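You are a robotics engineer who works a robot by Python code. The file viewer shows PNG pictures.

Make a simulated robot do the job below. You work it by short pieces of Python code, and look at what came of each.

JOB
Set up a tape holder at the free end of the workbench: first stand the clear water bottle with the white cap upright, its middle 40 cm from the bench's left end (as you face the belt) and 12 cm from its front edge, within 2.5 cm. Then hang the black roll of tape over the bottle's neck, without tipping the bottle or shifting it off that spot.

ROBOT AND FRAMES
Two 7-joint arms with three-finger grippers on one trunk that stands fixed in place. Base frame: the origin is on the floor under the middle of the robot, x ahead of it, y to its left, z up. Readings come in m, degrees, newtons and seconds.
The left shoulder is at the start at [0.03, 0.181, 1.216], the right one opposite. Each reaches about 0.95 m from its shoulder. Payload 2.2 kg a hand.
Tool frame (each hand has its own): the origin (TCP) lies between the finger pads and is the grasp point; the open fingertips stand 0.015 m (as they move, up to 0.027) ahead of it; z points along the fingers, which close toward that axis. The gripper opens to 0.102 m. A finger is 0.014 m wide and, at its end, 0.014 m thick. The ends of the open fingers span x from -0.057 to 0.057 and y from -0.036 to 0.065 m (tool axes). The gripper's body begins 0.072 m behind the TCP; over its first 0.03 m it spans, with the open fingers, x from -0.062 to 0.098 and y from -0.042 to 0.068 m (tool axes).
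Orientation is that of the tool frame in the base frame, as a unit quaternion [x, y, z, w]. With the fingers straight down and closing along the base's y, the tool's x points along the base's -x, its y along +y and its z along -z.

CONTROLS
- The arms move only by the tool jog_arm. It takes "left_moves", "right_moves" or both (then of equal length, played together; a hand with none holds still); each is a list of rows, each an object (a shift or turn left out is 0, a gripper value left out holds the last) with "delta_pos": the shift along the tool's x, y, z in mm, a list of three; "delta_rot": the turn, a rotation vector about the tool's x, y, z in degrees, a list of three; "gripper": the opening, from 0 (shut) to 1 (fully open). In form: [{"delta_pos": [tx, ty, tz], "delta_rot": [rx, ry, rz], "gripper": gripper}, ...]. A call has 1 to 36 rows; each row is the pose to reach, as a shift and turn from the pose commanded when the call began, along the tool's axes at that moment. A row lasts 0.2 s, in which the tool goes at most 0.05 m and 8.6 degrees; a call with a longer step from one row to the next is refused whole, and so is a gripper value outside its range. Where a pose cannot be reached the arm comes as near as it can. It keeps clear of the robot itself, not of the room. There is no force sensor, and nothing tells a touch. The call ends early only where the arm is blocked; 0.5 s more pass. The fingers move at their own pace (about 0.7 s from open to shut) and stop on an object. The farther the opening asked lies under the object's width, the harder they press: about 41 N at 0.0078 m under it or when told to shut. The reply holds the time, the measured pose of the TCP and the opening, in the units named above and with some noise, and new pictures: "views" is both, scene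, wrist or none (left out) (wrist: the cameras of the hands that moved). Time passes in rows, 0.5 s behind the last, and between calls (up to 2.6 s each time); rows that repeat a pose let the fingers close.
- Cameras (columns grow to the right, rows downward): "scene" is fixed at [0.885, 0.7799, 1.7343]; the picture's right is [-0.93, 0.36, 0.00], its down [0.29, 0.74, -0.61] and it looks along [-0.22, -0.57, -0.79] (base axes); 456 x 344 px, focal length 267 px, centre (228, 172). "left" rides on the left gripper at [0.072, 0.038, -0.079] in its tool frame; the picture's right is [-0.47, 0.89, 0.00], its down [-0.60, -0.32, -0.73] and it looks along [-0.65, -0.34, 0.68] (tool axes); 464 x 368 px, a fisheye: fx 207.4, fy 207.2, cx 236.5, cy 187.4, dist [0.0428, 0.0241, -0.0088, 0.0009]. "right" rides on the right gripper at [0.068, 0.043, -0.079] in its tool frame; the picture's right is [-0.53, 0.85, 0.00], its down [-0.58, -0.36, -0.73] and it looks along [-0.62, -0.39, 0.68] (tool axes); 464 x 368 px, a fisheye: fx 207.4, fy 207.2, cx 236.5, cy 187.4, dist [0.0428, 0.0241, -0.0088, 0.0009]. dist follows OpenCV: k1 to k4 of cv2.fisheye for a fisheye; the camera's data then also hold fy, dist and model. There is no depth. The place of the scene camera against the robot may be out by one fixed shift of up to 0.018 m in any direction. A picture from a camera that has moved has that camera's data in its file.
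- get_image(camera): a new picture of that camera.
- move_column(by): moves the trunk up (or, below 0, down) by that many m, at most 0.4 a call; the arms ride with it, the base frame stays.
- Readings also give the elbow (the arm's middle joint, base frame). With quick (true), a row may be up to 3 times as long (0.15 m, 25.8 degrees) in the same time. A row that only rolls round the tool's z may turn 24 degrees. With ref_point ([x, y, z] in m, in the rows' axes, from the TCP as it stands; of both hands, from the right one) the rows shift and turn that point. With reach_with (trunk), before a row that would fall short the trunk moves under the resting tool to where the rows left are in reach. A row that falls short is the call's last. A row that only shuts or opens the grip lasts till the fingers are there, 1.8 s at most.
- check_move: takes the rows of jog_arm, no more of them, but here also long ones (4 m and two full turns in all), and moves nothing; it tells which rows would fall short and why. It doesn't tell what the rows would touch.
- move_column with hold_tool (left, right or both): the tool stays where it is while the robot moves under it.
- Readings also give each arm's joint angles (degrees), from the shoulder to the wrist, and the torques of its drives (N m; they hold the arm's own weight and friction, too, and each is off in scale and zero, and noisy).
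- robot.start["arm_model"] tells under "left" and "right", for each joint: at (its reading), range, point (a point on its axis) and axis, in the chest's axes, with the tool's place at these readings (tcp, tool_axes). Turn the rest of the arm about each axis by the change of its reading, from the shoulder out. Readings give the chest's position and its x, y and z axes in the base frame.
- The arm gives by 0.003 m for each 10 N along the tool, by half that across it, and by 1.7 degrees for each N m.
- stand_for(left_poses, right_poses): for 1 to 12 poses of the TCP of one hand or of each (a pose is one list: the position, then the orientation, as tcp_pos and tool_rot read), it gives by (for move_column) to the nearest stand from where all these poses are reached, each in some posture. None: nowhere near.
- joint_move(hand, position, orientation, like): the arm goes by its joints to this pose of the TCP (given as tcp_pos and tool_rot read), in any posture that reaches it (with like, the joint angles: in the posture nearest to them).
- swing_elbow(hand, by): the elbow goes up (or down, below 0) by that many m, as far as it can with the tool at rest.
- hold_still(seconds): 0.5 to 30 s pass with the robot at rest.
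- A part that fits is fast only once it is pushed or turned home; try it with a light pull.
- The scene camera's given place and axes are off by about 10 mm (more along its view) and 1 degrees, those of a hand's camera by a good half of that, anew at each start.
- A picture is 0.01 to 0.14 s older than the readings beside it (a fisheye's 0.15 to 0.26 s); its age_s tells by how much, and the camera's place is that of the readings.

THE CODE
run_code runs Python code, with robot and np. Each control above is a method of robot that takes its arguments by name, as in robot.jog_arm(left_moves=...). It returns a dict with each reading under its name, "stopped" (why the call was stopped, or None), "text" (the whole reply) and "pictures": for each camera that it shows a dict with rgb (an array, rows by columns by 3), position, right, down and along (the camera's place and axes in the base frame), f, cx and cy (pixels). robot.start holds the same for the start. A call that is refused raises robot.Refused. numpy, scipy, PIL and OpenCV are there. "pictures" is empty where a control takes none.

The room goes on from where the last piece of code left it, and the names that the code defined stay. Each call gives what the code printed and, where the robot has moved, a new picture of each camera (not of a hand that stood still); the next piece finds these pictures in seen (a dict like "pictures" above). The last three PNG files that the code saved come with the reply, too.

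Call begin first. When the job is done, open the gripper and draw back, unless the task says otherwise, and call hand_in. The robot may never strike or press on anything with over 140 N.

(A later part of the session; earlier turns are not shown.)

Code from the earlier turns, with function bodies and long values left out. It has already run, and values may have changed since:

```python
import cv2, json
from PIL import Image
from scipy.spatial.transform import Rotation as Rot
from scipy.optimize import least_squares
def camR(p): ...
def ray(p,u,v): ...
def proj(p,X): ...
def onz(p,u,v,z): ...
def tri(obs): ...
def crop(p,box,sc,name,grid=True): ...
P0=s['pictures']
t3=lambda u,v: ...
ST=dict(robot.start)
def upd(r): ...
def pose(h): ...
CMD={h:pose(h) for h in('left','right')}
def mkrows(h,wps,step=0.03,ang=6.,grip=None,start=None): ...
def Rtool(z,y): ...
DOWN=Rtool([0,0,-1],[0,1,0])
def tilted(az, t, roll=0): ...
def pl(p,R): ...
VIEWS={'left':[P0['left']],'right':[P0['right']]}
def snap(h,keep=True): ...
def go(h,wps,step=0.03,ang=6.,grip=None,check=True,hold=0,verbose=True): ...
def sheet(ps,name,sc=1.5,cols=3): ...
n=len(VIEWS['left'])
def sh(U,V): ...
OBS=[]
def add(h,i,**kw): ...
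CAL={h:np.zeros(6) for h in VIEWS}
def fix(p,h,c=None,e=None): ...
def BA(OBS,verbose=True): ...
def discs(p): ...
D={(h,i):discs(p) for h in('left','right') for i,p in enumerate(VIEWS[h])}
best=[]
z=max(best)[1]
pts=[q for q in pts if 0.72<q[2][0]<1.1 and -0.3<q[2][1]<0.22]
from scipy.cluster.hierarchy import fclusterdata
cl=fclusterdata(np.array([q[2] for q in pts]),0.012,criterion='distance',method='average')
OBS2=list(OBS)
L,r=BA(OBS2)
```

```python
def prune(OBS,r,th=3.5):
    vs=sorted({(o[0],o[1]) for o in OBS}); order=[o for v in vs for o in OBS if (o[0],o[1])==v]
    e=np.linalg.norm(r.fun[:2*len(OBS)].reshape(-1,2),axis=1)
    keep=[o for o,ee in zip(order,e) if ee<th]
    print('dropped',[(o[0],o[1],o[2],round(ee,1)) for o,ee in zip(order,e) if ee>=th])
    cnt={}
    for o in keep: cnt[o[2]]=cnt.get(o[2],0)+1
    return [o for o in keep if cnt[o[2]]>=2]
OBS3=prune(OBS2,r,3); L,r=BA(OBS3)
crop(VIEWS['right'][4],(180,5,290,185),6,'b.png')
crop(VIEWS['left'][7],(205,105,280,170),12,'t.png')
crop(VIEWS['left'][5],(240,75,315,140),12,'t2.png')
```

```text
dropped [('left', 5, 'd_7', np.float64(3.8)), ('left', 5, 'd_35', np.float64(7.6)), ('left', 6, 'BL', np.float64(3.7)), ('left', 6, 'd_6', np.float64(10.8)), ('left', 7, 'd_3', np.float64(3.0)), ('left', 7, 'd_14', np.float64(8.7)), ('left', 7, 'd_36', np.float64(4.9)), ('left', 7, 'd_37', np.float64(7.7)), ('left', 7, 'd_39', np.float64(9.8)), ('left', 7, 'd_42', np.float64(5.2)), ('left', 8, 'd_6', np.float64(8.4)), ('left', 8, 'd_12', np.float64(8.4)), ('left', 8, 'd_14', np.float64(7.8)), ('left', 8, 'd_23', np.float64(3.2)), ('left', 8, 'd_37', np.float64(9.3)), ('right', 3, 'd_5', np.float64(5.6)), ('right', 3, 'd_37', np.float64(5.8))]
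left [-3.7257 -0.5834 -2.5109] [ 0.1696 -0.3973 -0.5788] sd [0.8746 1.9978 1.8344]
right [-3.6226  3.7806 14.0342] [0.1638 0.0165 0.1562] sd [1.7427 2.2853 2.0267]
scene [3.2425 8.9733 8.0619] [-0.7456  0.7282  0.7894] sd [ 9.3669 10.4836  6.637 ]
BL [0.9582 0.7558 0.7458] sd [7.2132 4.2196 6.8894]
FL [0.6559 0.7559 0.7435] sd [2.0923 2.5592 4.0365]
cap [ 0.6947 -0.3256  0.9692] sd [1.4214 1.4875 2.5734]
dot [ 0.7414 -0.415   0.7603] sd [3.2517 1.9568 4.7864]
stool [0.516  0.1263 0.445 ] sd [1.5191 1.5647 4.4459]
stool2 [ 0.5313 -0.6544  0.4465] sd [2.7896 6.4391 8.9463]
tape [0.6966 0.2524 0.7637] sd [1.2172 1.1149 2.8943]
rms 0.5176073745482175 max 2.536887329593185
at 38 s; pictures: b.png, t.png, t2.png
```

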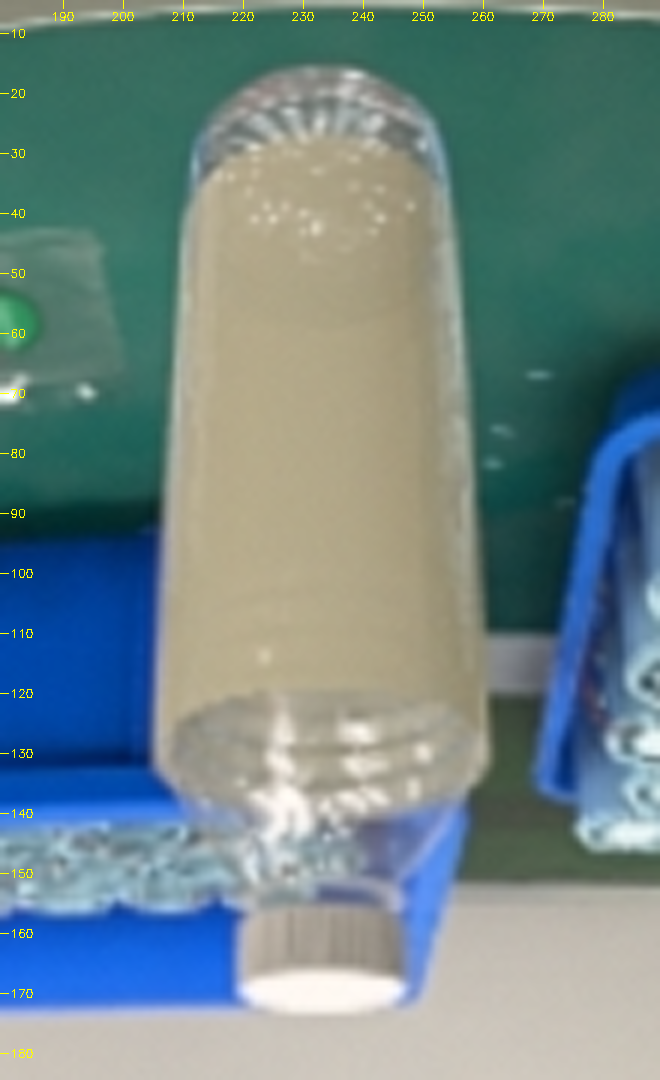

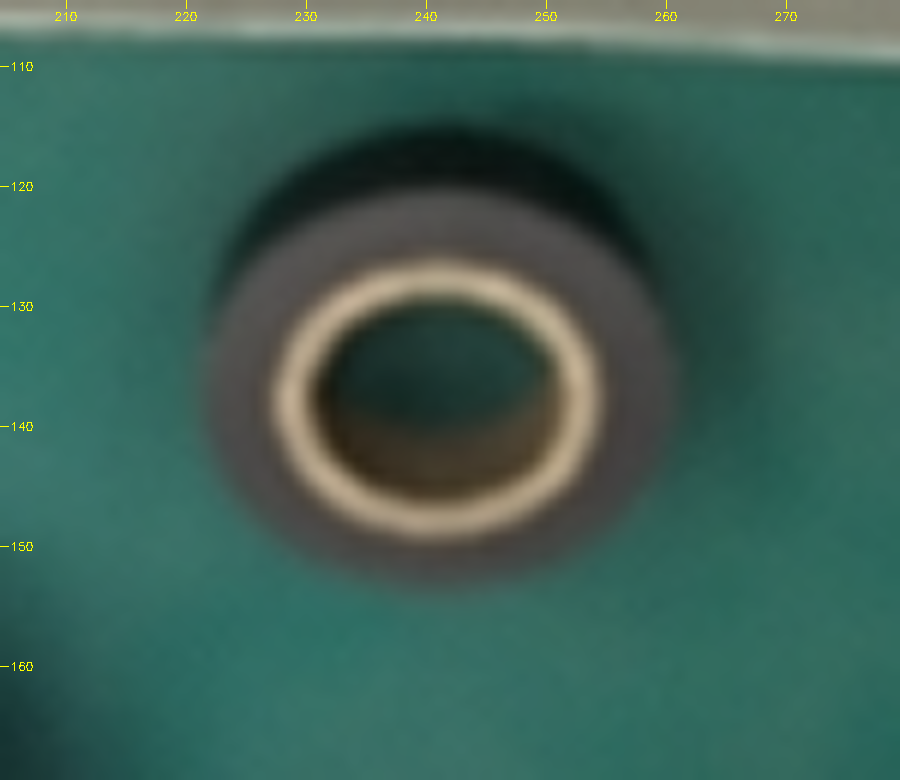

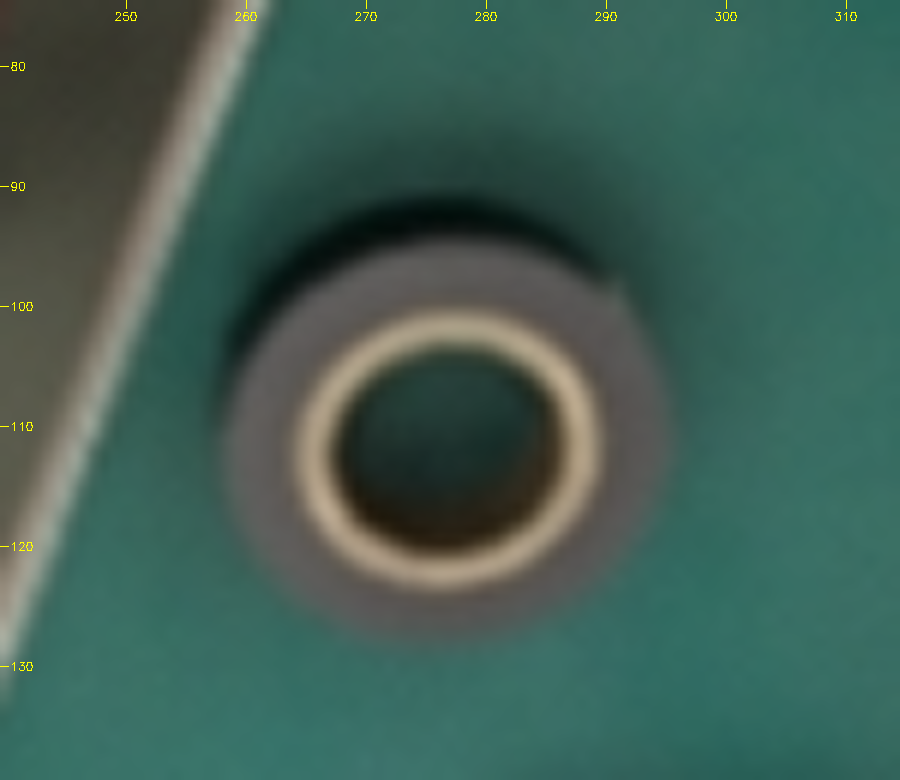

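```python
def V(h,i): return fix(VIEWS[h][i],h)
q=V('right',4); cap=L['cap']
def rz(q,u,v,ax):
    o,d=ray(q,u,v); t=((ax[:2]-o[:2])@d[:2])/(d[:2]@d[:2]); X=o+t*d
    return np.linalg.norm(X[:2]-ax[:2]),X[2],X[:2]
for (a,b) in (((219,169),(247.5,169)),((219,158),(247,158)),((211,140),(256,140)),((205,128),(261,128)),((207,90),(259,90)),((209.5,50),(256,50)),((211.5,30),(254,30))):
    A=rz(q,*a,cap);B=rz(q,*b,cap); print('dia %.4f z %.4f'%(A[0]+B[0],A[1]),(A[2]+B[2])/2)
q=V('left',7); zt=L['tape'][2]
for a,b in (((221.2,137),(261.2,137)),((227.5,137.5),(254.6,137.5)),((230.5,137.5),(251.3,137.5)),((241,129),(241,146.2)),((241,120),(241,154))):
    A=onz(q,*a,zt);B=onz(q,*b,zt); print(np.linalg.norm(A-B),(A+B)/2)
A=onz(q,241,120,zt); o,d=ray(q,241,115); print('tape bottom z',o[2]+d[2]*(A[0]-o[0])/d[0])
# front edge: green/white boundary in several views
def edgepts(h,i,z,ys):
    q=V(h,i); im=q['rgb'].astype(np.float32); out=[]
    for y in ys:
        xs=np.arange(0.63,0.69,0.0005); uv=proj(q,np.c_[xs,np.full_like(xs,y),np.full_like(xs,z)]).astype(np.float32)
        if uv.min()<3 or uv[:,0].max()>460 or uv[:,1].max()>300: continue
        c=cv2.remap(im,uv[None,:,0],uv[None,:,1],cv2.INTER_LINEAR)[0]
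        g=-np.gradient(c[:,0]); k=g.argmax()
        if c[-1,1]>c[-1,0]+30 and g[k]>2: out.append((y,round(xs[k],4)))
    return out
for h,i in (('left',0),('left',1),('left',2),('left',4),('left',5),('left',6),('left',7),('right',0),('right',1),('right',4)):
    print(h,i,[(float(a),float(b)) for a,b in edgepts(h,i,0.747,[-0.45,-0.3,-0.1,0.1,0.35,0.5,0.7])])
```

```text
dia 0.0312 z 0.9696 [ 0.6936 -0.3258]
dia 0.0310 z 0.9571 [ 0.6936 -0.326 ]
dia 0.0509 z 0.9362 [ 0.6918 -0.3253]
dia 0.0644 z 0.9220 [ 0.6901 -0.3257]
dia 0.0644 z 0.8697 [ 0.6901 -0.3256]
dia 0.0642 z 0.8005 [ 0.6901 -0.3258]
dia 0.0630 z 0.7569 [ 0.6903 -0.3258]
0.06297072434065054 [0.6951 0.2526 0.7637]
0.04268961618352523 [0.6962 0.2524 0.7637]
0.0327519702506697 [0.6962 0.2522 0.7637]
0.03255896919566501 [0.697  0.2523 0.7637]
0.06434463430528167 [0.6972 0.2523 0.7637]
tape bottom z 0.7472538084961587
left 0 [(-0.3, 0.6525), (0.1, 0.652), (0.35, 0.653), (0.5, 0.6525)]
left 1 [(-0.45, 0.6545), (-0.3, 0.6545), (-0.1, 0.653), (0.1, 0.652), (0.35, 0.6515), (0.7, 0.65)]
left 2 [(-0.1, 0.653), (0.1, 0.6525), (0.35, 0.652), (0.5, 0.6525)]
left 4 [(-0.1, 0.653), (0.1, 0.6535), (0.35, 0.653), (0.5, 0.653), (0.7, 0.6535)]
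left 5 [(-0.3, 0.653), (-0.1, 0.6535), (0.1, 0.653), (0.35, 0.653)]
left 6 [(0.1, 0.6515), (0.35, 0.651), (0.5, 0.65), (0.7, 0.6485)]
left 7 [(-0.1, 0.647), (0.35, 0.654), (0.5, 0.6565), (0.7, 0.66)]
right 0 [(-0.45, 0.6535), (-0.1, 0.6535)]
right 1 [(-0.45, 0.6535), (0.1, 0.654)]
right 4 [(-0.1, 0.655)]
at 38 s; pictures: none, as the robot has not moved
```

```python
ZB=0.747; BOT=np.array([0.694,-0.3257]); GOAL=np.array([0.773,0.355])
go('right',[([0.50,-0.36,1.10],tilted(0,20,32)),([0.42,-0.58,1.2],tilted(0,0,30))])
def column(by,hold=None):
    kw={'by':by}
    if hold: kw['hold_tool']=hold
    r=upd(robot.move_column(**kw)); print('column',r['stopped'],ST['chest position'],ST['trunk travel left (down, up)'])
    for h in('left','right'):
        if hold not in (h,'both'): CMD[h]=pose(h)
    return r
go('left',([0.50,0.25,1.18],DOWN))
column(-0.18)
def side(az,phi,pitch=0):
    # level tool pointing along az; tool direction at angle phi (from x toward y) is up
    a=np.radians(az); z=np.array([np.cos(a),np.sin(a),0]); R=Rtool(z,np.cross(z,[0,0,1]))
    return Rot.from_rotvec(np.array([-np.sin(a),np.cos(a),0])*np.radians(pitch))*R*Rot.from_euler('z',-phi,degrees=True)
print(side(0,60).apply([0.5,0.866,0]))
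for phi in (0,60,120,300):
    wps=[([0.52,0.1,1.0],side(-15,phi)),([0.58,-0.243,0.86],side(-36,phi)),([0.70,-0.33,0.86],side(-36,phi)),([0.68,-0.30,0.95],side(-36,phi)),([0.65,0,0.97],side(-15,phi)),([0.773,0.355,0.95],side(13,phi)),([0.773,0.355,0.86],side(13,phi)),([0.65,0.33,0.86],side(13,phi))]
    rows,_=mkrows('left',wps,step=0.15,ang=25)
    print(phi,len(rows),robot.check_move(left_moves=rows)['text'])
print(ST['left_joint angles'],ST['left_elbow'])
```

```text
right at [ 0.4193 -0.5806  1.2031] err mm [-0.7 -0.6  3.1] deg 0.15 open 0.0996
left at [0.4969 0.2503 1.1804] err mm [-3.1  0.3  0.4] deg 0.43 open 0.1
column None [0.0022, -0.0015, 1.0356] [-0.12, 0.42]
[0. 0. 1.]
0 20 left hand would fall short: row 8, 9, 10, 11, 12, 13, 14, 15, 16, 17, 18, 19, 20 (row 8: joint 3, 5 at its end (1 is at the shoulder); short by 0.106 m and 6.0 degrees; another posture of the arm reaches the last pose; with reach_with the robot looks for a place from which the rows are in reach)
60 19 left hand would fall short: row 6, 7, 8, 9, 10, 11, 12, 13, 14, 15, 16, 17, 18, 19 (row 6: joint 3, 5 at its end (1 is at the shoulder); short by 0.019 m and 19.0 degrees; another posture of the arm reaches the last pose; with reach_with the robot looks for a place from which the rows are in reach)
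120 18 left hand would fall short: row 5, 6, 7, 8, 9, 10, 11, 12, 13, 14, 15, 16, 17, 18 (row 5: joint 3, 5 at its end (1 is at the shoulder); short by 0.024 m and 19.0 degrees; another posture of the arm reaches the last pose; with reach_with the robot looks for a place from which the rows are in reach)
300 19 left hand would fall short: row 7, 8, 9, 10, 11, 12, 13, 14, 15, 16, 17, 18, 19 (row 7: joint 3, 5 at its end (1 is at the shoulder); short by 0.106 m and 5.0 degrees; another posture of the arm reaches the last pose; with reach_with the robot looks for a place from which the rows are in reach)
[0.0, 15.6, 2.6, 101.7, -23.1, 61.7, 11.2] [0.1734, 0.3009, 1.3637]
at 46 s; pictures: scene, right, left
```

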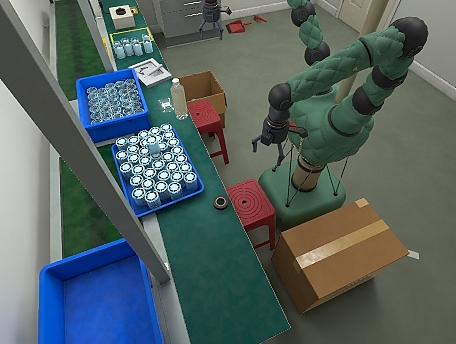

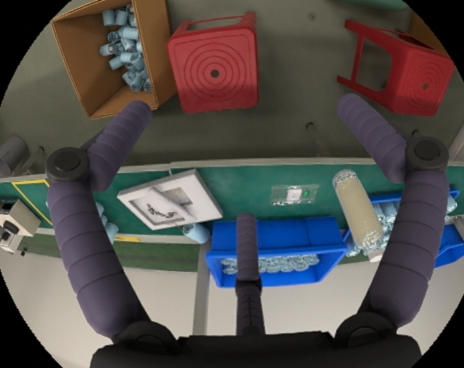

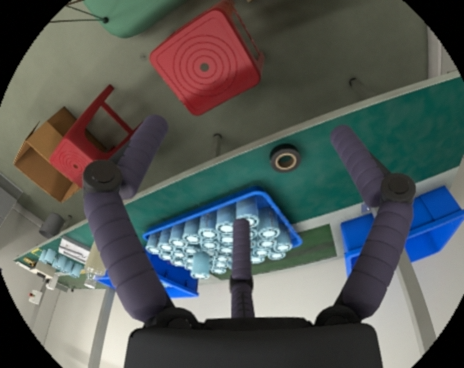

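```python
AM=robot.start['arm_model']
def FK(h,q,chest=None):
    m=AM[h]; R=np.eye(3); t=np.zeros(3); pts=[]
    for i in range(7):
        p=np.array(m['point'][i]); a=np.array(m['axis'][i]); a=a/np.linalg.norm(a)
        pts.append(R@p+t)
        Ri=Rot.from_rotvec(a*np.radians(q[i]-m['at'][i])).as_matrix()
        t=t+R@(p-Ri@p); R=R@Ri
    C=np.array(ST['chest axes']).T; c=np.array(ST['chest position']) if chest is None else chest
    return C@(R@np.array(m['tcp'])+t)+c,Rot.from_matrix(C@R@np.array(m['tool_axes']).T),np.array(pts)@C.T+c
p,R,pts=FK('left',ST['left_joint angles']); print(p,pose('left')[0],np.degrees((R.inv()*pose('left')[1]).magnitude()))
def IK(h,p,R,q0,chest=None,w=1e-4):
    rg=np.array(AM[h]['range']); q0=np.clip(np.array(q0,float),rg[:,0]+1,rg[:,1]-1)
    def f(q):
        a,B,_=FK(h,q,chest); return np.r_[a-p,0.3*(R.inv()*B).as_rotvec(),w*np.radians(q-q0)]
    r=least_squares(f,q0,bounds=(rg[:,0]+.5,rg[:,1]-.5)); return r.x,np.linalg.norm(r.fun[:6])
for phi in (0,60,120,300,180):
    print('phi',phi)
    q=None
    for p,az in (([0.58,-0.243,0.86],-36),([0.70,-0.33,0.86],-36),([0.68,-0.30,0.95],-36),([0.65,0,0.97],-15),([0.773,0.355,0.95],13),([0.773,0.355,0.86],13),([0.65,0.33,0.86],13)):
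        if q is None:
            c=[IK('left',np.array(p),side(az,phi),[-30,30,20,80,0,-50,j7]) for j7 in(-150,-60,60,150)]
            q,e=min(c,key=lambda x:x[1]+1e-5*abs(x[0][4]))
        else: q,e=IK('left',np.array(p),side(az,phi),q)
        print(p,np.round(q),round(e,4),FK('left',q)[2][3])
```

```text
[0.4928 0.2516 1.0036] [0.4981 0.2521 1.0014] 0.1436508156554405
phi 0
[0.58, -0.243, 0.86] [-30.  54.  36.  82.  -5. -71. 164.] 0.0 [0.3218 0.0461 1.1627]
[0.7, -0.33, 0.86] [-31.  76.  20.  54.  -4. -49. 166.] 0.0 [ 0.3392 -0.0005  1.0878]
[0.68, -0.3, 0.95] [-32.  60.  22.  70.  -3. -50. 165.] 0.0 [0.3257 0.0319 1.1806]
[0.65, 0, 0.97] [-13.  37.  20. 109.  -1. -71. 161.] 0.0 [0.3094 0.1958 1.2665]
[0.773, 0.355, 0.95] [ 16.  44.  11.  88.  -4. -57. 163.] 0.0 [0.3201 0.3297 1.2093]
[0.773, 0.355, 0.86] [ 19.  54.  13.  81.  -7. -63. 164.] 0.0 [0.3475 0.333  1.141 ]
[0.65, 0.33, 0.86] [ 21.  38.  27. 100.  -9. -80. 163.] 0.0 [0.3096 0.3472 1.18  ]
phi 60
[0.58, -0.243, 0.86] [ -30.   54.   36.   82.   -5.  -71. -136.] 0.0 [0.3215 0.0463 1.1626]
[0.7, -0.33, 0.86] [ -31.   76.   21.   53.   -4.  -49. -134.] 0.0 [ 0.3391 -0.0005  1.0877]
[0.68, -0.3, 0.95] [ -32.   60.   22.   69.   -3.  -49. -135.] 0.0 [0.3256 0.032  1.1804]
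[0.65, 0, 0.97] [ -13.   37.   20.  109.   -1.  -70. -139.] 0.0 [0.3094 0.1959 1.2665]
[0.773, 0.355, 0.95] [  16.   43.   12.   88.   -4.  -57. -137.] 0.0 [0.3195 0.3294 1.2089]
[0.773, 0.355, 0.86] [  19.   53.   14.   81.   -7.  -63. -136.] 0.0 [0.3469 0.3327 1.1406]
[0.65, 0.33, 0.86] [  21.   38.   27.   99.   -9.  -79. -137.] 0.0 [0.3087 0.3468 1.1798]
phi 120
[0.58, -0.243, 0.86] [-30.  54.  36.  82.  -5. -70. -76.] 0.0 [0.3211 0.0465 1.1623]
[0.7, -0.33, 0.86] [-31.  76.  20.  54.  -4. -49. -74.] 0.0 [ 0.3392 -0.0005  1.0877]
[0.68, -0.3, 0.95] [-32.  60.  22.  70.  -3. -50. -75.] 0.0 [0.3257 0.032  1.1805]
[0.65, 0, 0.97] [-13.  37.  20. 109.  -1. -71. -79.] 0.0 [0.3096 0.1959 1.2665]
[0.773, 0.355, 0.95] [ 16.  43.  12.  88.  -4. -57. -77.] 0.0 [0.3196 0.3295 1.2089]
[0.773, 0.355, 0.86] [ 19.  53.  14.  81.  -7. -63. -76.] 0.0 [0.347  0.3328 1.1406]
[0.65, 0.33, 0.86] [ 21.  38.  27. 100.  -9. -79. -77.] 0.0 [0.3088 0.3469 1.1797]
phi 300
[0.58, -0.243, 0.86] [-30.  55.  33.  84.  -5. -71. 104.] 0.0 [0.3243 0.0449 1.1638]
[0.7, -0.33, 0.86] [-31.  77.  18.  55.  -4. -49. 106.] 0.0 [ 0.3409 -0.001   1.0895]
[0.68, -0.3, 0.95] [-32.  61.  19.  71.  -3. -50. 105.] 0.0 [0.3273 0.0314 1.1822]
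[0.65, 0, 0.97] [-13.  38.  18. 110.  -1. -71. 101.] 0.0 [0.3115 0.1956 1.2674]
[0.773, 0.355, 0.95] [ 16.  44.  10.  89.  -4. -57. 103.] 0.0 [0.3205 0.3299 1.2096]
[0.773, 0.355, 0.86] [ 19.  54.  12.  82.  -7. -63. 104.] 0.0 [0.348  0.3333 1.1412]
[0.65, 0.33, 0.86] [ 21.  39.  26. 100.  -9. -80. 103.] 0.0 [0.3103 0.3475 1.1801]
phi 180
[0.58, -0.243, 0.86] [-30.  54.  35.  83.  -5. -71. -16.] 0.0 [0.3221 0.046  1.1627]
[0.7, -0.33, 0.86] [-31.  76.  20.  54.  -4. -49. -14.] 0.0 [ 0.3393 -0.0005  1.0877]
[0.68, -0.3, 0.95] [-32.  60.  22.  70.  -3. -50. -15.] 0.0 [0.3258 0.0319 1.1805]
[0.65, 0, 0.97] [-13.  37.  20. 109.  -1. -71. -19.] 0.0 [0.3097 0.1958 1.2665]
[0.773, 0.355, 0.95] [ 16.  43.  12.  88.  -4. -57. -17.] 0.0 [0.3197 0.3295 1.2089]
[0.773, 0.355, 0.86] [ 19.  53.  14.  81.  -7. -63. -16.] 0.0 [0.3471 0.3328 1.1406]
[0.65, 0.33, 0.86] [ 21.  38.  27. 100.  -9. -79. -17.] 0.0 [0.309  0.3469 1.1797]
at 46 s; pictures: none, as the robot has not moved
```

```python
def jm(h,p,R,like=None):
    kw=dict(hand=h,position=[float(x) for x in p],orientation=[float(x) for x in R.as_quat()])
    if like is not None: kw['like']=[float(x) for x in like]
    r=upd(robot.joint_move(**kw)); pp,RR=pose(h)
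    print('jm',r['stopped'],pp,np.degrees((RR.inv()*R).magnitude()),ST[h+'_joint angles'])
    CMD[h]=(np.array(p,float),R) if np.linalg.norm(pp-p)<0.006 else (pp,RR)
    return r
p=np.array([0.60,0.12,1.03]); R=side(-10,60)
q,e=IK('left',p,R,[-5,25,20,115,0,-70,-138]); print(q,e)
jm('left',p,R,q)
```

```text
[  -2.7369   16.7119   22.1262  122.4532   -7.1593  -67.9614 -137.4371] 1.4312020240118204e-08
jm None [0.599  0.1192 1.0304] 0.2974623655207933 [-2.9, 12.9, 26.6, 120.8, -6.9, -67.0, -137.6]
at 50 s; pictures: scene, left
```

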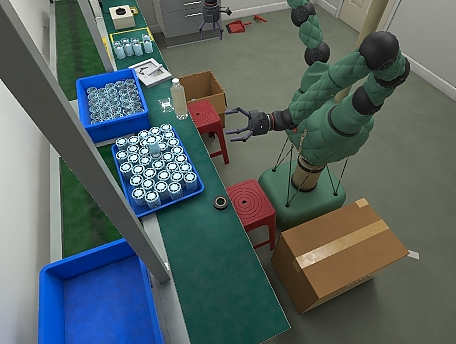

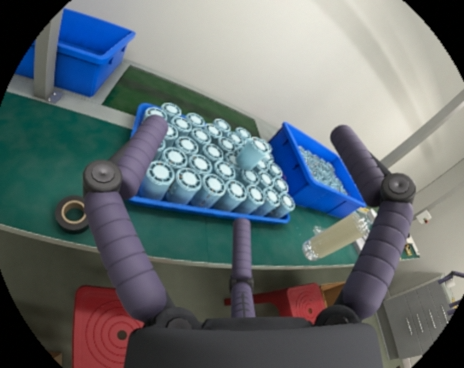

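```python
AZ=-36; fw=np.array([np.cos(np.radians(AZ)),np.sin(np.radians(AZ)),0]); lf=np.array([-fw[1],fw[0],0])
RG=side(AZ,60); ZG=0.86
def gp(back): return np.r_[BOT,ZG]-0.0135*lf-back*fw
go('left',[(gp(0.14)+[0,0,0.08],RG),(gp(0.11),RG)],grip=1.0,hold=3)
def circ(c,r,n=48,R=None):
    a=np.linspace(0,2*np.pi,n); P=np.c_[r*np.cos(a),r*np.sin(a),0*a]
    return np.array(c)+(P if R is None else R.apply(P))
def overlay(q,curves,name,sc=3,box=None):
    x0,y0,x1,y1=box or (0,0,q['rgb'].shape[1],q['rgb'].shape[0])
    im=crop(q,(x0,y0,x1,y1),sc,None,grid=box is not None)
    for C,col in curves:
        uv=(proj(q,C)-[x0,y0]+.5)*sc-.5
        for u in uv:
            if np.all(np.isfinite(u)) and abs(u).max()<5000: cv2.circle(im,(int(round(u[0])),int(round(u[1]))),1,col,-1)
    Image.fromarray(im).save(name)
def bottle_curves(b,z0=ZB): return [(circ([b[0],b[1],z0+h],r),(255,0,0)) for h,r in((0.222,0.0155),(0.207,0.0155),(0.175,0.032),(0.113,0.032),(0.012,0.032))]
def finger_curves(h,op=None):
    p,R=pose(h); rr=(ST[h+'_opening'] if op is None else op)/2+0.007; out=[]
    for a in (90,210,330):
        c=np.array([np.cos(np.radians(a)),np.sin(np.radians(a)),0])*rr
        out.append((p+R.apply(np.array([c+[0,0,z] for z in np.arange(-0.03,0.0151,0.003)])),(255,255,0)))
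    return out
p=snap('left'); q=fix(p,'left'); overlay(q,bottle_curves(BOT)+finger_curves('left'),'o.png')
```

```text
left at [ 0.5967 -0.2724  0.8617] err mm [-0.373  -0.4346  1.7   ] deg 0.23 open 0.1
at 55 s; pictures: scene, left, o.png
```

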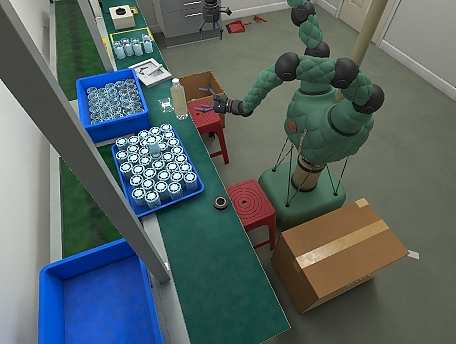

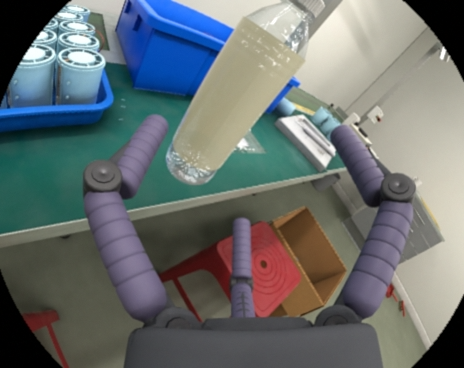

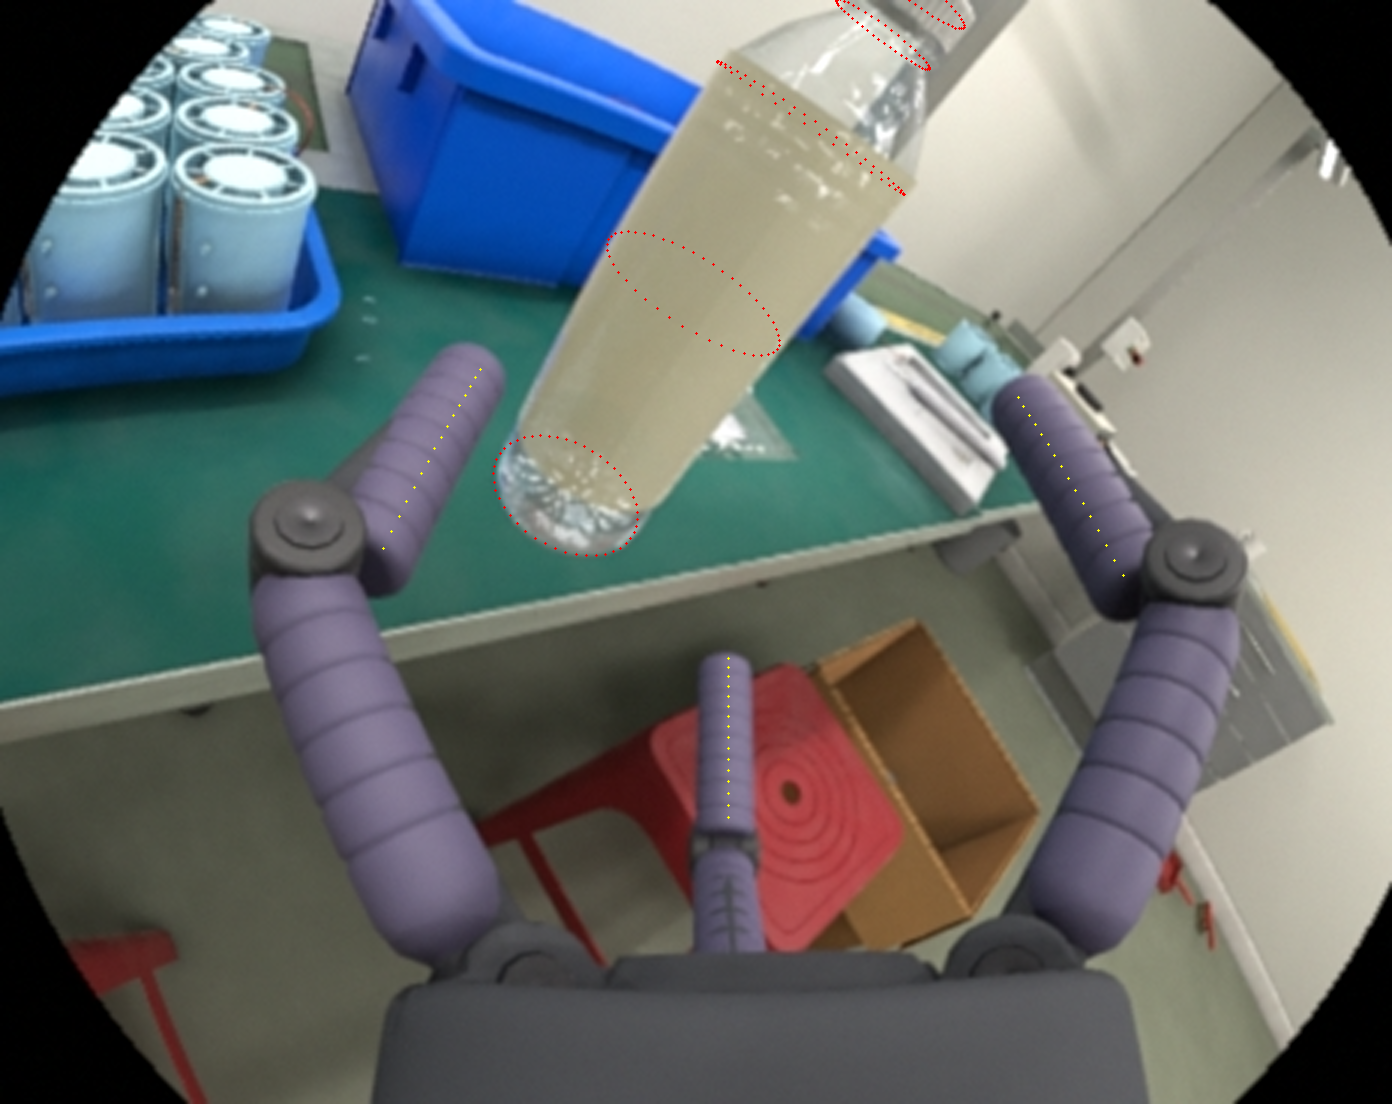

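```python
stack=np.array([v['rgb'] for v in VIEWS['left']]).astype(float)
med=np.median(stack,0).astype(np.uint8)
a=crop(VIEWS['left'][-1],(105,105,185,205),6,None); b=crop(VIEWS['left'][-1],(205,205,285,305),6,None); c=crop(VIEWS['left'][-1],(320,112,400,212),6,None)
Image.fromarray(np.hstack([a,b,c])).save('f.png')
a=crop(VIEWS['left'][3],(105,105,185,205),6,None); b=crop(VIEWS['left'][3],(205,205,285,305),6,None); c=crop(VIEWS['left'][3],(320,112,400,212),6,None)
Image.fromarray(np.hstack([a,b,c])).save('f2.png')
```

```text
at 55 s; pictures: f.png, f2.png
```

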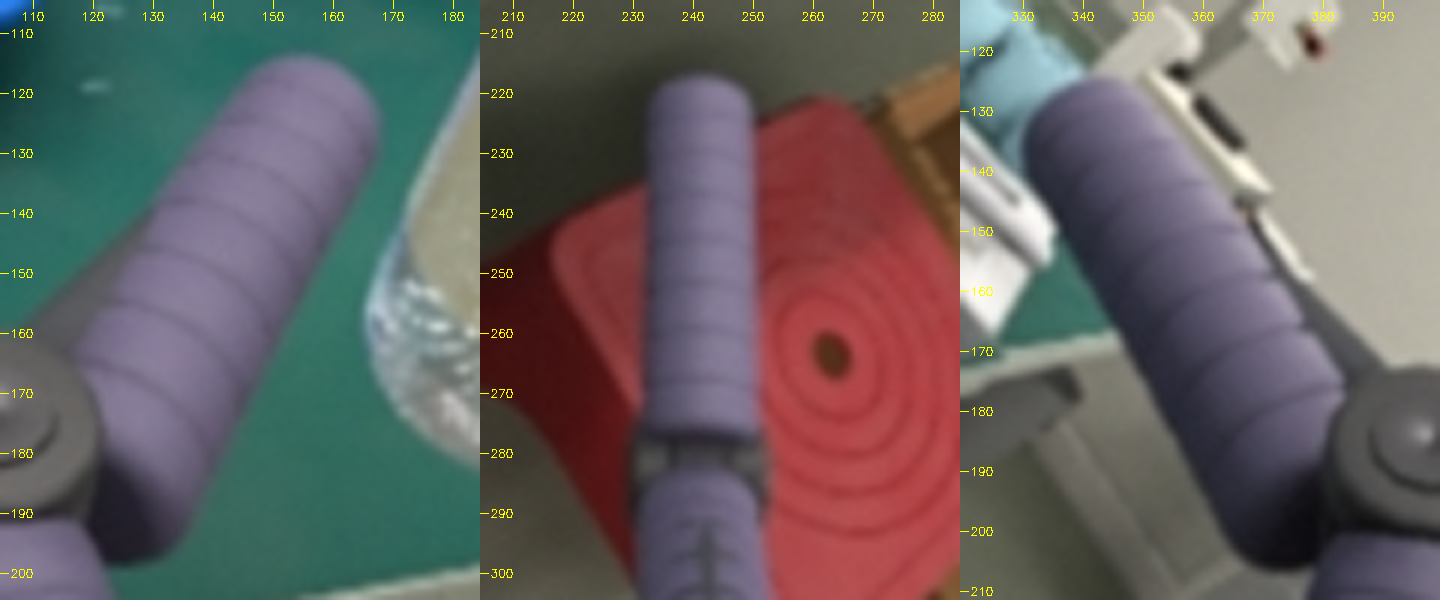

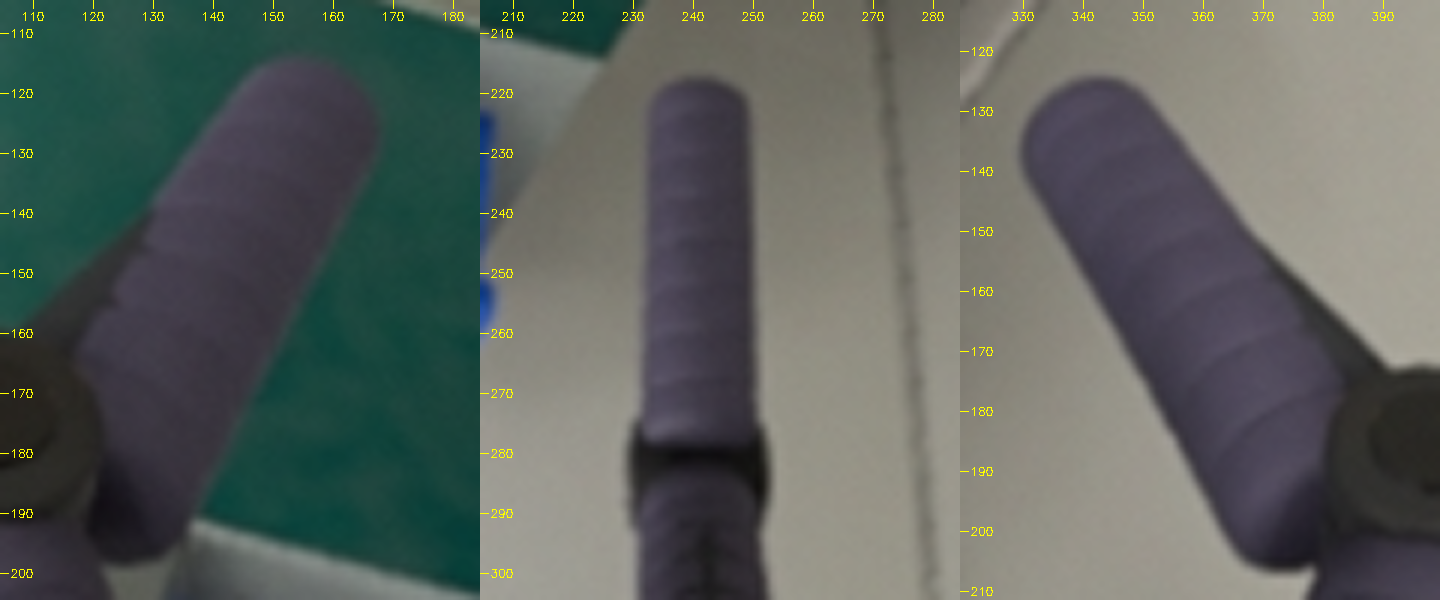

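```python
def camtool(p,h):
    t,R=pose(h); q=dict(p); q['position']=R.inv().apply(p['position']-t)
    for k in('right','down','along'): q[k]=R.inv().apply(p[k])
    return q
r0=upd(robot.get_image(camera='left')); print(r0['text'][:300]); CT=camtool(r0['pictures']['left'],'left'); print({k:CT[k] for k in('position','right','down','along')})
def refine_edge(im,u,n,w=2.5):
    ts=np.arange(-w,w+.01,0.1); P=(np.array(u)+ts[:,None]*n).astype(np.float32); tv=np.array([-n[1],n[0]]); c=0
    for s_ in(-1.5,-.75,0,.75,1.5):
        Q=(P+s_*tv).astype(np.float32); c=c+cv2.remap(im.astype(np.float32),Q[None,:,0],Q[None,:,1],cv2.INTER_CUBIC)[0]
    g=np.linalg.norm(np.gradient(c,axis=0),axis=1); g=np.convolve(g,np.ones(7),'same'); g2=np.maximum(g-0.6*g.max(),0)
    return np.array(u)+n*(ts@g2/g2.sum())
def nrm(x,y): return np.array([x,y])/np.hypot(x,y)
SIL=[(330,nrm(2,1),[(166,131.5),(158,147),(149.5,164),(140,182.5)]),(330,nrm(1.4,1),[(143,120),(136,130),(131,137)]),
(210,nrm(1,0),[(232.7,225),(232.2,250),(231.7,270),(249.7,225),(250.2,250),(250.7,270)]),
(90,nrm(1.7,-1),[(331.5,143),(341.5,160),(353,180),(362,196)]),(90,nrm(1.3,-1),[(352,129.5),(360,140),(366,148)])]
S2=[(a,refine_edge(VIEWS['left'][3]['rgb'],u,n)) for a,n,us in SIL for u in us]
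def fres(c,Rr,rad):
    q=fix(CT,'left',c); out=[]
    for a,u in S2:
        o,d=ray(q,*u); f=np.array([np.cos(np.radians(a)),np.sin(np.radians(a))])*Rr
        n=np.array([-d[1],d[0]])/np.hypot(*d[:2]); out.append(abs((f-o[:2])@n)-rad)
    return np.array(out)*1000
print(np.round(fres(CAL['left'],0.058,0.007),1))
for Rr in(0.057,0.058):
    f=lambda x:np.r_[fres(x[:6],Rr,x[6])/0.15,(x[:3]-CAL['left'][:3])/0.002,(x[3:6]-CAL['left'][3:])/0.002]
    rr=least_squares(f,np.r_[CAL['left'],0.007],x_scale=0.001); print(Rr,rr.x[:3]*1000,np.degrees(rr.x[3:6]),rr.x[6],np.round(fres(rr.x[:6],Rr,rr.x[6]),2),fix(CT,'left',rr.x[:6])['position'])
print(fix(CT,'left')['position'])
```

```text
taken
{'position': array([ 0.0718,  0.0354, -0.0796]), 'right': array([-0.4661,  0.8848,  0.0009]), 'down': array([-0.6045, -0.3178, -0.7303]), 'along': array([-0.6459, -0.341 ,  0.6831])}
[-0.1 -0.3 -0.5 -0.8  0.1  0.4  0.4  0.7  0.6  0.5 -1.2 -1.1 -1.1  0.8
  0.4 -0.  -0.3 -1.  -0.8 -0.7]
0.057 [-3.6074  0.5504 -1.2988] [ 0.4077 -0.1309 -0.7102] 0.006683878667760026 [ 0.47  0.32  0.06 -0.21 -0.06  0.2   0.27  0.08  0.01 -0.07 -0.1  -0.13
 -0.16  0.35  0.02 -0.28 -0.52 -0.25 -0.06  0.06] [ 0.074   0.0325 -0.0809]
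0.058 [-3.7199 -0.402  -2.3169] [ 0.4204 -0.1262 -0.7123] 0.006801606374186654 [ 0.48  0.32  0.06 -0.22 -0.06  0.2   0.27  0.08  0.01 -0.07 -0.1  -0.14
 -0.16  0.36  0.02 -0.29 -0.53 -0.25 -0.06  0.06] [ 0.0753  0.033  -0.0809]
[ 0.0755  0.0331 -0.0809]
at 55 s; pictures: none, as the robot has not moved
```

```python
def rest(h,n=1,views='wrist'):
    out=[]
    for i in range(n):
        r=upd(robot.jog_arm(**{h+'_moves':[{'delta_pos':[0,0,0]}],'views':views})); out.append((pose(h),r['pictures'].get(h)))
    return out
RS=rest('left',6)
for (t,R),p in RS: print(t,p['position'],R.inv().apply(p['position']-t),R.inv().apply(p['right']),R.inv().apply(p['along']))
print(CMD['left'][0], [np.round(np.degrees((CMD['left'][1].inv()*R).as_rotvec()),2) for (t,R),p in RS])
```

```text
[ 0.5967 -0.2725  0.8618] [ 0.5585 -0.19    0.9287] [ 0.0718  0.0352 -0.0796] [-0.4653  0.8851 -0.0005] [-0.6465 -0.3395  0.6833]
[ 0.5967 -0.2724  0.8618] [ 0.5585 -0.1899  0.9287] [ 0.0718  0.0354 -0.0796] [-0.4661  0.8848  0.0009] [-0.6459 -0.341   0.6831]
[ 0.5967 -0.2724  0.8618] [ 0.5585 -0.1899  0.9286] [ 0.0717  0.0353 -0.0796] [-0.4661  0.8847  0.0009] [-0.6459 -0.341   0.6831]
[ 0.5967 -0.2724  0.8618] [ 0.5585 -0.1899  0.9286] [ 0.0717  0.0353 -0.0796] [-0.4661  0.8848  0.0009] [-0.6459 -0.341   0.6831]
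[ 0.5967 -0.2724  0.8618] [ 0.5585 -0.1899  0.9286] [ 0.0717  0.0353 -0.0796] [-0.4661  0.8848  0.0009] [-0.6459 -0.341   0.6831]
[ 0.5967 -0.2724  0.8618] [ 0.5585 -0.1899  0.9286] [ 0.0717  0.0353 -0.0796] [-0.4661  0.8848  0.0009] [-0.6459 -0.341   0.6831]
[ 0.5971 -0.272   0.86  ] [array([ 0.28, -0.04,  0.15]), array([ 0.2 , -0.06,  0.1 ]), array([ 0.2 , -0.06,  0.1 ]), array([ 0.2 , -0.06,  0.1 ]), array([ 0.2 , -0.06,  0.1 ]), array([ 0.2 , -0.06,  0.1 ])]
at 57 s; pictures: scene
```

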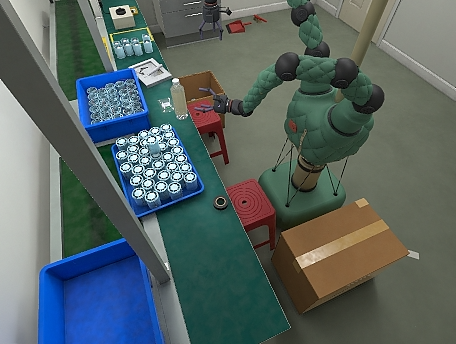

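```python
RCT=camR(CT); U,_,Vt=np.linalg.svd(RCT); RCT=U@Vt
def tool_from_cam(p,off=np.array([0.072,0.038,-0.079])):
    Rm=camR(p)@RCT.T; return p['position']-Rm@off,Rot.from_matrix(Rm)
cm=[[0.55,0.25,1.08],[0.56,0.48,1.05],[0.52,0.62,1.05],[0.58,0.5,1.05],[0.62,0.30,1.0],[0.62,0.15,1.0],[0.60,0.25,0.96],[0.52,0,1.06],[0.55,0.25,1.1],gp(0.11)]
rd=[[-2.3,.8,1.1],[-2.7,2.7,2.3],[-1.6,2.3,.9],[-.3,2.2,.4],[-1.5,.3,1.8],[-1.6,-.3,.9],[-1.3,1.5,.3],[-.1,-1.2,.7],[0,-1.2,1.1],[-.4,-.4,1.7]]
for i in range(10):
    t,R=tool_from_cam(VIEWS['left'][i+1]); print(np.round((t-cm[i])*1000,1),rd[i],np.round((t-cm[i])*1000-rd[i],1))
```

```text
[-2.2  4.2  0.7] [-2.3, 0.8, 1.1] [ 0.1  3.4 -0.4]
[-0.3  2.9  1.3] [-2.7, 2.7, 2.3] [ 2.4  0.2 -1. ]
[-0.6  2.3  0.1] [-1.6, 2.3, 0.9] [ 1.   0.  -0.8]
[-0.1  2.8 -0.4] [-0.3, 2.2, 0.4] [ 0.2  0.6 -0.8]
[-1.8  0.6  1. ] [-1.5, 0.3, 1.8] [-0.3  0.3 -0.8]
[-1.   1.6  0.4] [-1.6, -0.3, 0.9] [ 0.6  1.9 -0.5]
[-0.4  1.4  0.3] [-1.3, 1.5, 0.3] [ 0.9 -0.1  0. ]
[ 0.6 -0.8 -0.1] [-0.1, -1.2, 0.7] [ 0.7  0.4 -0.8]
[-1.2 -0.8  0.8] [0, -1.2, 1.1] [-1.2  0.4 -0.3]
[-0.2  0.8 -0.7] [-0.4, -0.4, 1.7] [ 0.2  1.2 -2.4]
at 57 s; pictures: none, as the robot has not moved
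```

```python
CT['position']=np.array([0.072,0.038,-0.079]); CT['right'],CT['down'],CT['along']=RCT.T
def BA(OBS,verbose=True):
    names=sorted({o[2] for o in OBS}); hs=list(CAL)
    vs=sorted({(o[0],o[1]) for o in OBS})
    X0=[tri([(fix(VIEWS[o[0]][o[1]],o[0]),*o[3]) for o in OBS if o[2]==n])[0] for n in names]
    x0=np.r_[np.concatenate([CAL[h] for h in hs]),np.zeros(6*len(vs)),np.ravel(X0)]
    nh=6*len(hs); nv=6*len(vs)
    grp={v:[o for o in OBS if (o[0],o[1])==v] for v in vs}
    idx={v:[names.index(o[2]) for o in grp[v]] for v in vs}; uv={v:np.array([o[3] for o in grp[v]]) for v in vs}; sg={v:np.array([o[4] for o in grp[v]]) for v in vs}
    def res(x):
        X=x[nh+nv:].reshape(-1,3); out=[]
        for j,v in enumerate(vs):
            c=x[6*hs.index(v[0]):][:6]; e=x[nh+6*j:][:6]
            q=fix(VIEWS[v[0]][v[1]],v[0],c,e)
            out.append(((proj(q,X[idx[v]])-uv[v])/sg[v][:,None]).ravel())
        for j,h in enumerate(hs):
            c=x[6*j:6*j+6]; out.append(c/np.r_[[0.015]*3,[0.02]*3] if h=='scene' else c/np.r_[[0.006]*3,[0.01]*3])
        out.append((x[nh:nh+nv].reshape(-1,6)/np.r_[[0.0009]*3,[0.002]*3]).ravel())
        out.append(fres(x[:6],0.058,0.0068)/0.5)
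        return np.concatenate(out)
    r=least_squares(res,x0,loss='soft_l1',f_scale=1.5,x_scale='jac')
    for j,h in enumerate(hs): CAL[h]=r.x[6*j:6*j+6]
    L=dict(zip(names,r.x[nh+nv:].reshape(-1,3)))
    cov=np.linalg.inv(r.jac.T@r.jac); sd=np.sqrt(np.diag(cov))
    if verbose:
        for j,h in enumerate(hs): print(h,CAL[h][:3]*1000,np.degrees(CAL[h][3:]),'sd',sd[6*j:6*j+3]*1000)
        for j,n in enumerate(names):
            if not n.startswith('d_'): print(n,L[n],'sd',sd[nh+nv+3*j:][:3]*1000)
        rr=r.fun[:2*len(OBS)]; print('rms',rr.std(),'max',abs(rr).max())
    return L,r
L,r=BA(OBS3); print(np.round(fres(CAL['left'],0.058,0.0068),1),fix(CT,'left')['position'])
def fit_bottle(p,h,b0,zs=np.arange(0.79,0.91,0.015),rad=0.032,w=4,show=None):
    q=fix(p,h); b=np.array(b0,float)
    for it in range(2):
        o=q['position']; v=b-o[:2]; D=np.linalg.norm(v); a0=np.arctan2(v[1],v[0]); da=np.arcsin(rad/D); A=[[],[]]; pts=[]
        for k,sg in enumerate((1,-1)):
            T=o[:2]+np.sqrt(D*D-rad*rad)*np.array([np.cos(a0+sg*da),np.sin(a0+sg*da)])
            for z in zs:
                u=proj(q,np.r_[T,z]); tv=proj(q,np.r_[T,z+0.002])-u; n=nrm(-tv[1],tv[0])
                if not(8<u[0]<456 and 8<u[1]<360): continue
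                e=refine_edge(q['rgb'],u,n,w if it==0 else 2.5); d=ray(q,*e)[1]; A[k].append((np.arctan2(d[1],d[0])-a0+np.pi)%(2*np.pi)-np.pi); pts.append(e)
        a1,a2=np.median(A[0]),np.median(A[1]); D2=rad/np.sin((a1-a2)/2); am=a0+(a1+a2)/2
        b=o[:2]+D2*np.array([np.cos(am),np.sin(am)])
    print('edge angles',np.round(np.degrees(A[0]),2),np.round(np.degrees(A[1]),2))
    return b
b=fit_bottle(VIEWS['left'][10],'left',BOT); t,R=tool_from_cam(VIEWS['left'][10]); d=np.r_[b,0]-t
print(b,'ahead',d@fw,'left',d@lf)
```

```text
left [-5.3706  0.8345 -1.9833] [ 0.2705 -0.3105 -0.5723] sd [0.3192 2.0187 1.8471]
right [-3.8369  4.2696 14.7832] [0.2062 0.0353 0.174 ] sd [1.7724 2.4378 2.1134]
scene [2.812  7.8702 9.4269] [-0.7613  0.7315  0.7584] sd [ 9.3067 10.3713  6.682 ]
BL [0.957  0.7543 0.7473] sd [7.1673 4.1989 6.9427]
FL [0.6559 0.7544 0.7446] sd [1.9257 2.5212 4.149 ]
cap [ 0.695  -0.3258  0.9693] sd [1.436  1.5201 2.753 ]
dot [ 0.7414 -0.4149  0.7609] sd [3.2515 1.9789 4.8741]
stool [0.516  0.1258 0.4461] sd [1.5329 1.5557 4.5545]
stool2 [ 0.5318 -0.6541  0.4467] sd [2.7847 6.4337 9.0091]
tape [0.6967 0.2516 0.7645] sd [1.1944 1.05   3.0328]
rms 0.5132960713594906 max 2.5546435823495983
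[ 0.6  0.4  0.1 -0.1 -0.1  0.2  0.3  0.1  0.1 -0.  -0.1 -0.2 -0.2  0.2
 -0.1 -0.5 -0.7 -0.2  0.   0.2] [ 0.0753  0.0337 -0.081 ]
edge angles [9.64 9.6  9.61 9.62 9.64 9.62 9.61 9.57] [-9.63 -9.61 -9.43 -9.57 -9.62 -9.61 -9.62 -9.63]
[ 0.6917 -0.3236] ahead 0.107593250427776 left 0.013269155286380042
at 57 s; pictures: none, as the robot has not moved
```

```python
go('left',(CMD['left'][0]+0.055*fw+0.0003*lf*0,RG),step=0.015,hold=2)
p=snap('left'); b=fit_bottle(p,'left',b,zs=np.arange(0.79,0.90,0.012)); t,R=tool_from_cam(p); d=np.r_[b,0]-t
print(b,'ahead',d@fw,'left',d@lf, 'tool z axis',R.apply([0,0,1]),'up',R.apply([.5,.866,0]))
```

```text
left at [ 0.6409 -0.3038  0.8611] err mm [-0.669   0.4935  1.1   ] deg 0.23 open 0.1
edge angles [13.35 13.34 13.36 13.38 13.35 13.34 13.34 13.32 13.3  13.3 ] [-13.35 -13.33 -13.32 -13.35 -13.43 -13.3  -13.34 -13.36 -13.82 -13.48]
[ 0.6934 -0.3245] ahead 0.05359235066404493 left 0.013730597190109984 tool z axis [ 0.8095 -0.5871 -0.0042] up [ 0.002  -0.0044  1.    ]
at 58 s; pictures: scene, left
```

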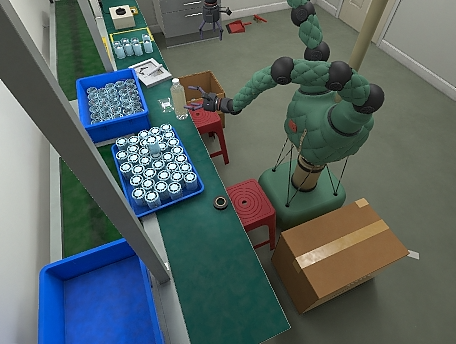

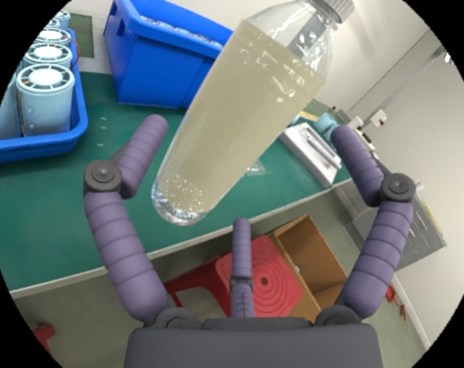

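```python
go('left',(CMD['left'][0]+0.058*fw,RG),step=0.007,hold=2)
p=snap('left'); b=fit_bottle(p,'left',b,zs=np.arange(0.79,0.89,0.012)); t,R=tool_from_cam(p); d=np.r_[b,0]-t
print(b,'ahead',d@fw,'left',d@lf); print(ST['left_joint torques']); TQ0=np.array(ST['left_joint torques'])
```

```text
left at [ 0.6887 -0.3388  0.8599] err mm [ 0.208  -0.4149 -0.1   ] deg 0.23 open 0.1
edge angles [21.98 21.95 22.01 21.93 21.92 21.93 21.92 21.97 21.92] [-21.88 -21.91 -21.92 -21.93 -21.92 -21.95 -21.98 -21.94 -21.94]
[ 0.6947 -0.3257] ahead -0.0025891635948489325 left 0.01283742768224687
[-7.35, -24.78, -13.71, -6.22, -0.29, -1.69, -0.02]
at 60 s; pictures: scene, left
```

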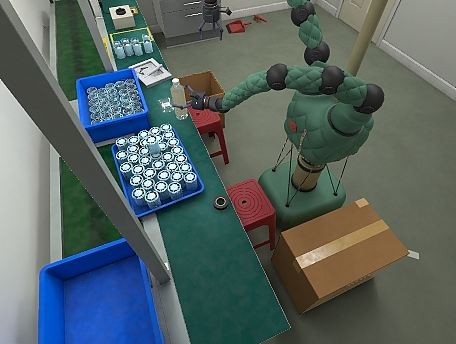

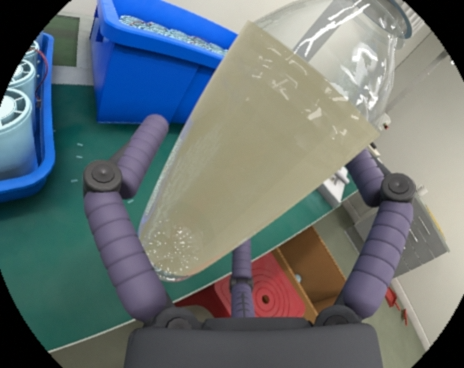

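```python
go('left',(CMD['left'][0]+0.004*fw,RG),hold=1)
def grip(h,vals,hold=4):
    rows=[{'gripper':float(v)} for v in vals]; rows+=[rows[-1]]*hold
    r=upd(robot.jog_arm(**{h+'_moves':rows})); print('opening',ST[h+'_opening'],r['stopped'],pose(h)[0]); return r
grip('left',[0.94,0.90,0.86,0.82,0.78])
p=snap('left'); b=fit_bottle(p,'left',b,zs=np.arange(0.79,0.89,0.012)); t,R=tool_from_cam(p); d=np.r_[b,0]-t
print(b,'ahead',d@fw,'left',d@lf); print(ST['left_joint torques']); PG=p
```

```text
left at [ 0.692  -0.3405  0.8594] err mm [ 0.272   0.2362 -0.6   ] deg 0.23 open 0.1
opening 0.079 None [ 0.6921 -0.3404  0.8606]
edge angles [22.68 22.33 21.49 21.98 22.35 22.16 22.19 22.5  22.61] [-22.91 -22.87 -22.7  -22.57 -22.49 -22.41 -22.35 -22.22 -22.12]
[ 0.6941 -0.3273] ahead -0.005848986902291467 left 0.011280858260116142
[-6.24, -22.81, -12.67, -5.26, -0.12, -1.27, -0.2]
at 64 s; pictures: scene, left
```

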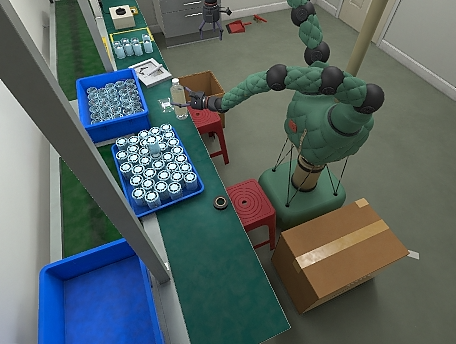

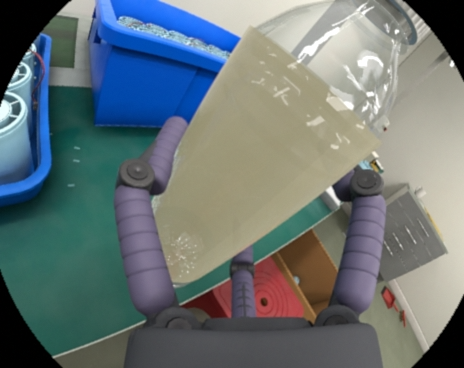

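```python
def fingers_T(t,R,Rr,z1=0.015):
    out=[]
    for a in (90,210,330):
        c=np.array([np.cos(np.radians(a)),np.sin(np.radians(a)),0])*Rr
        out.append((t+R.apply(np.array([c+[0,0,z] for z in np.arange(z1-0.045,z1+1e-4,0.003)])),(255,255,0)))
    return out
overlay(fix(PG,'left'),bottle_curves(b)+fingers_T(t,R,0.0465,0.02)+[(c,(0,255,255)) for c,_ in fingers_T(t,R,0.052,0.02)],'o.png',sc=4,box=(100,0,440,330))
```

```text
at 64 s; pictures: o.png
```

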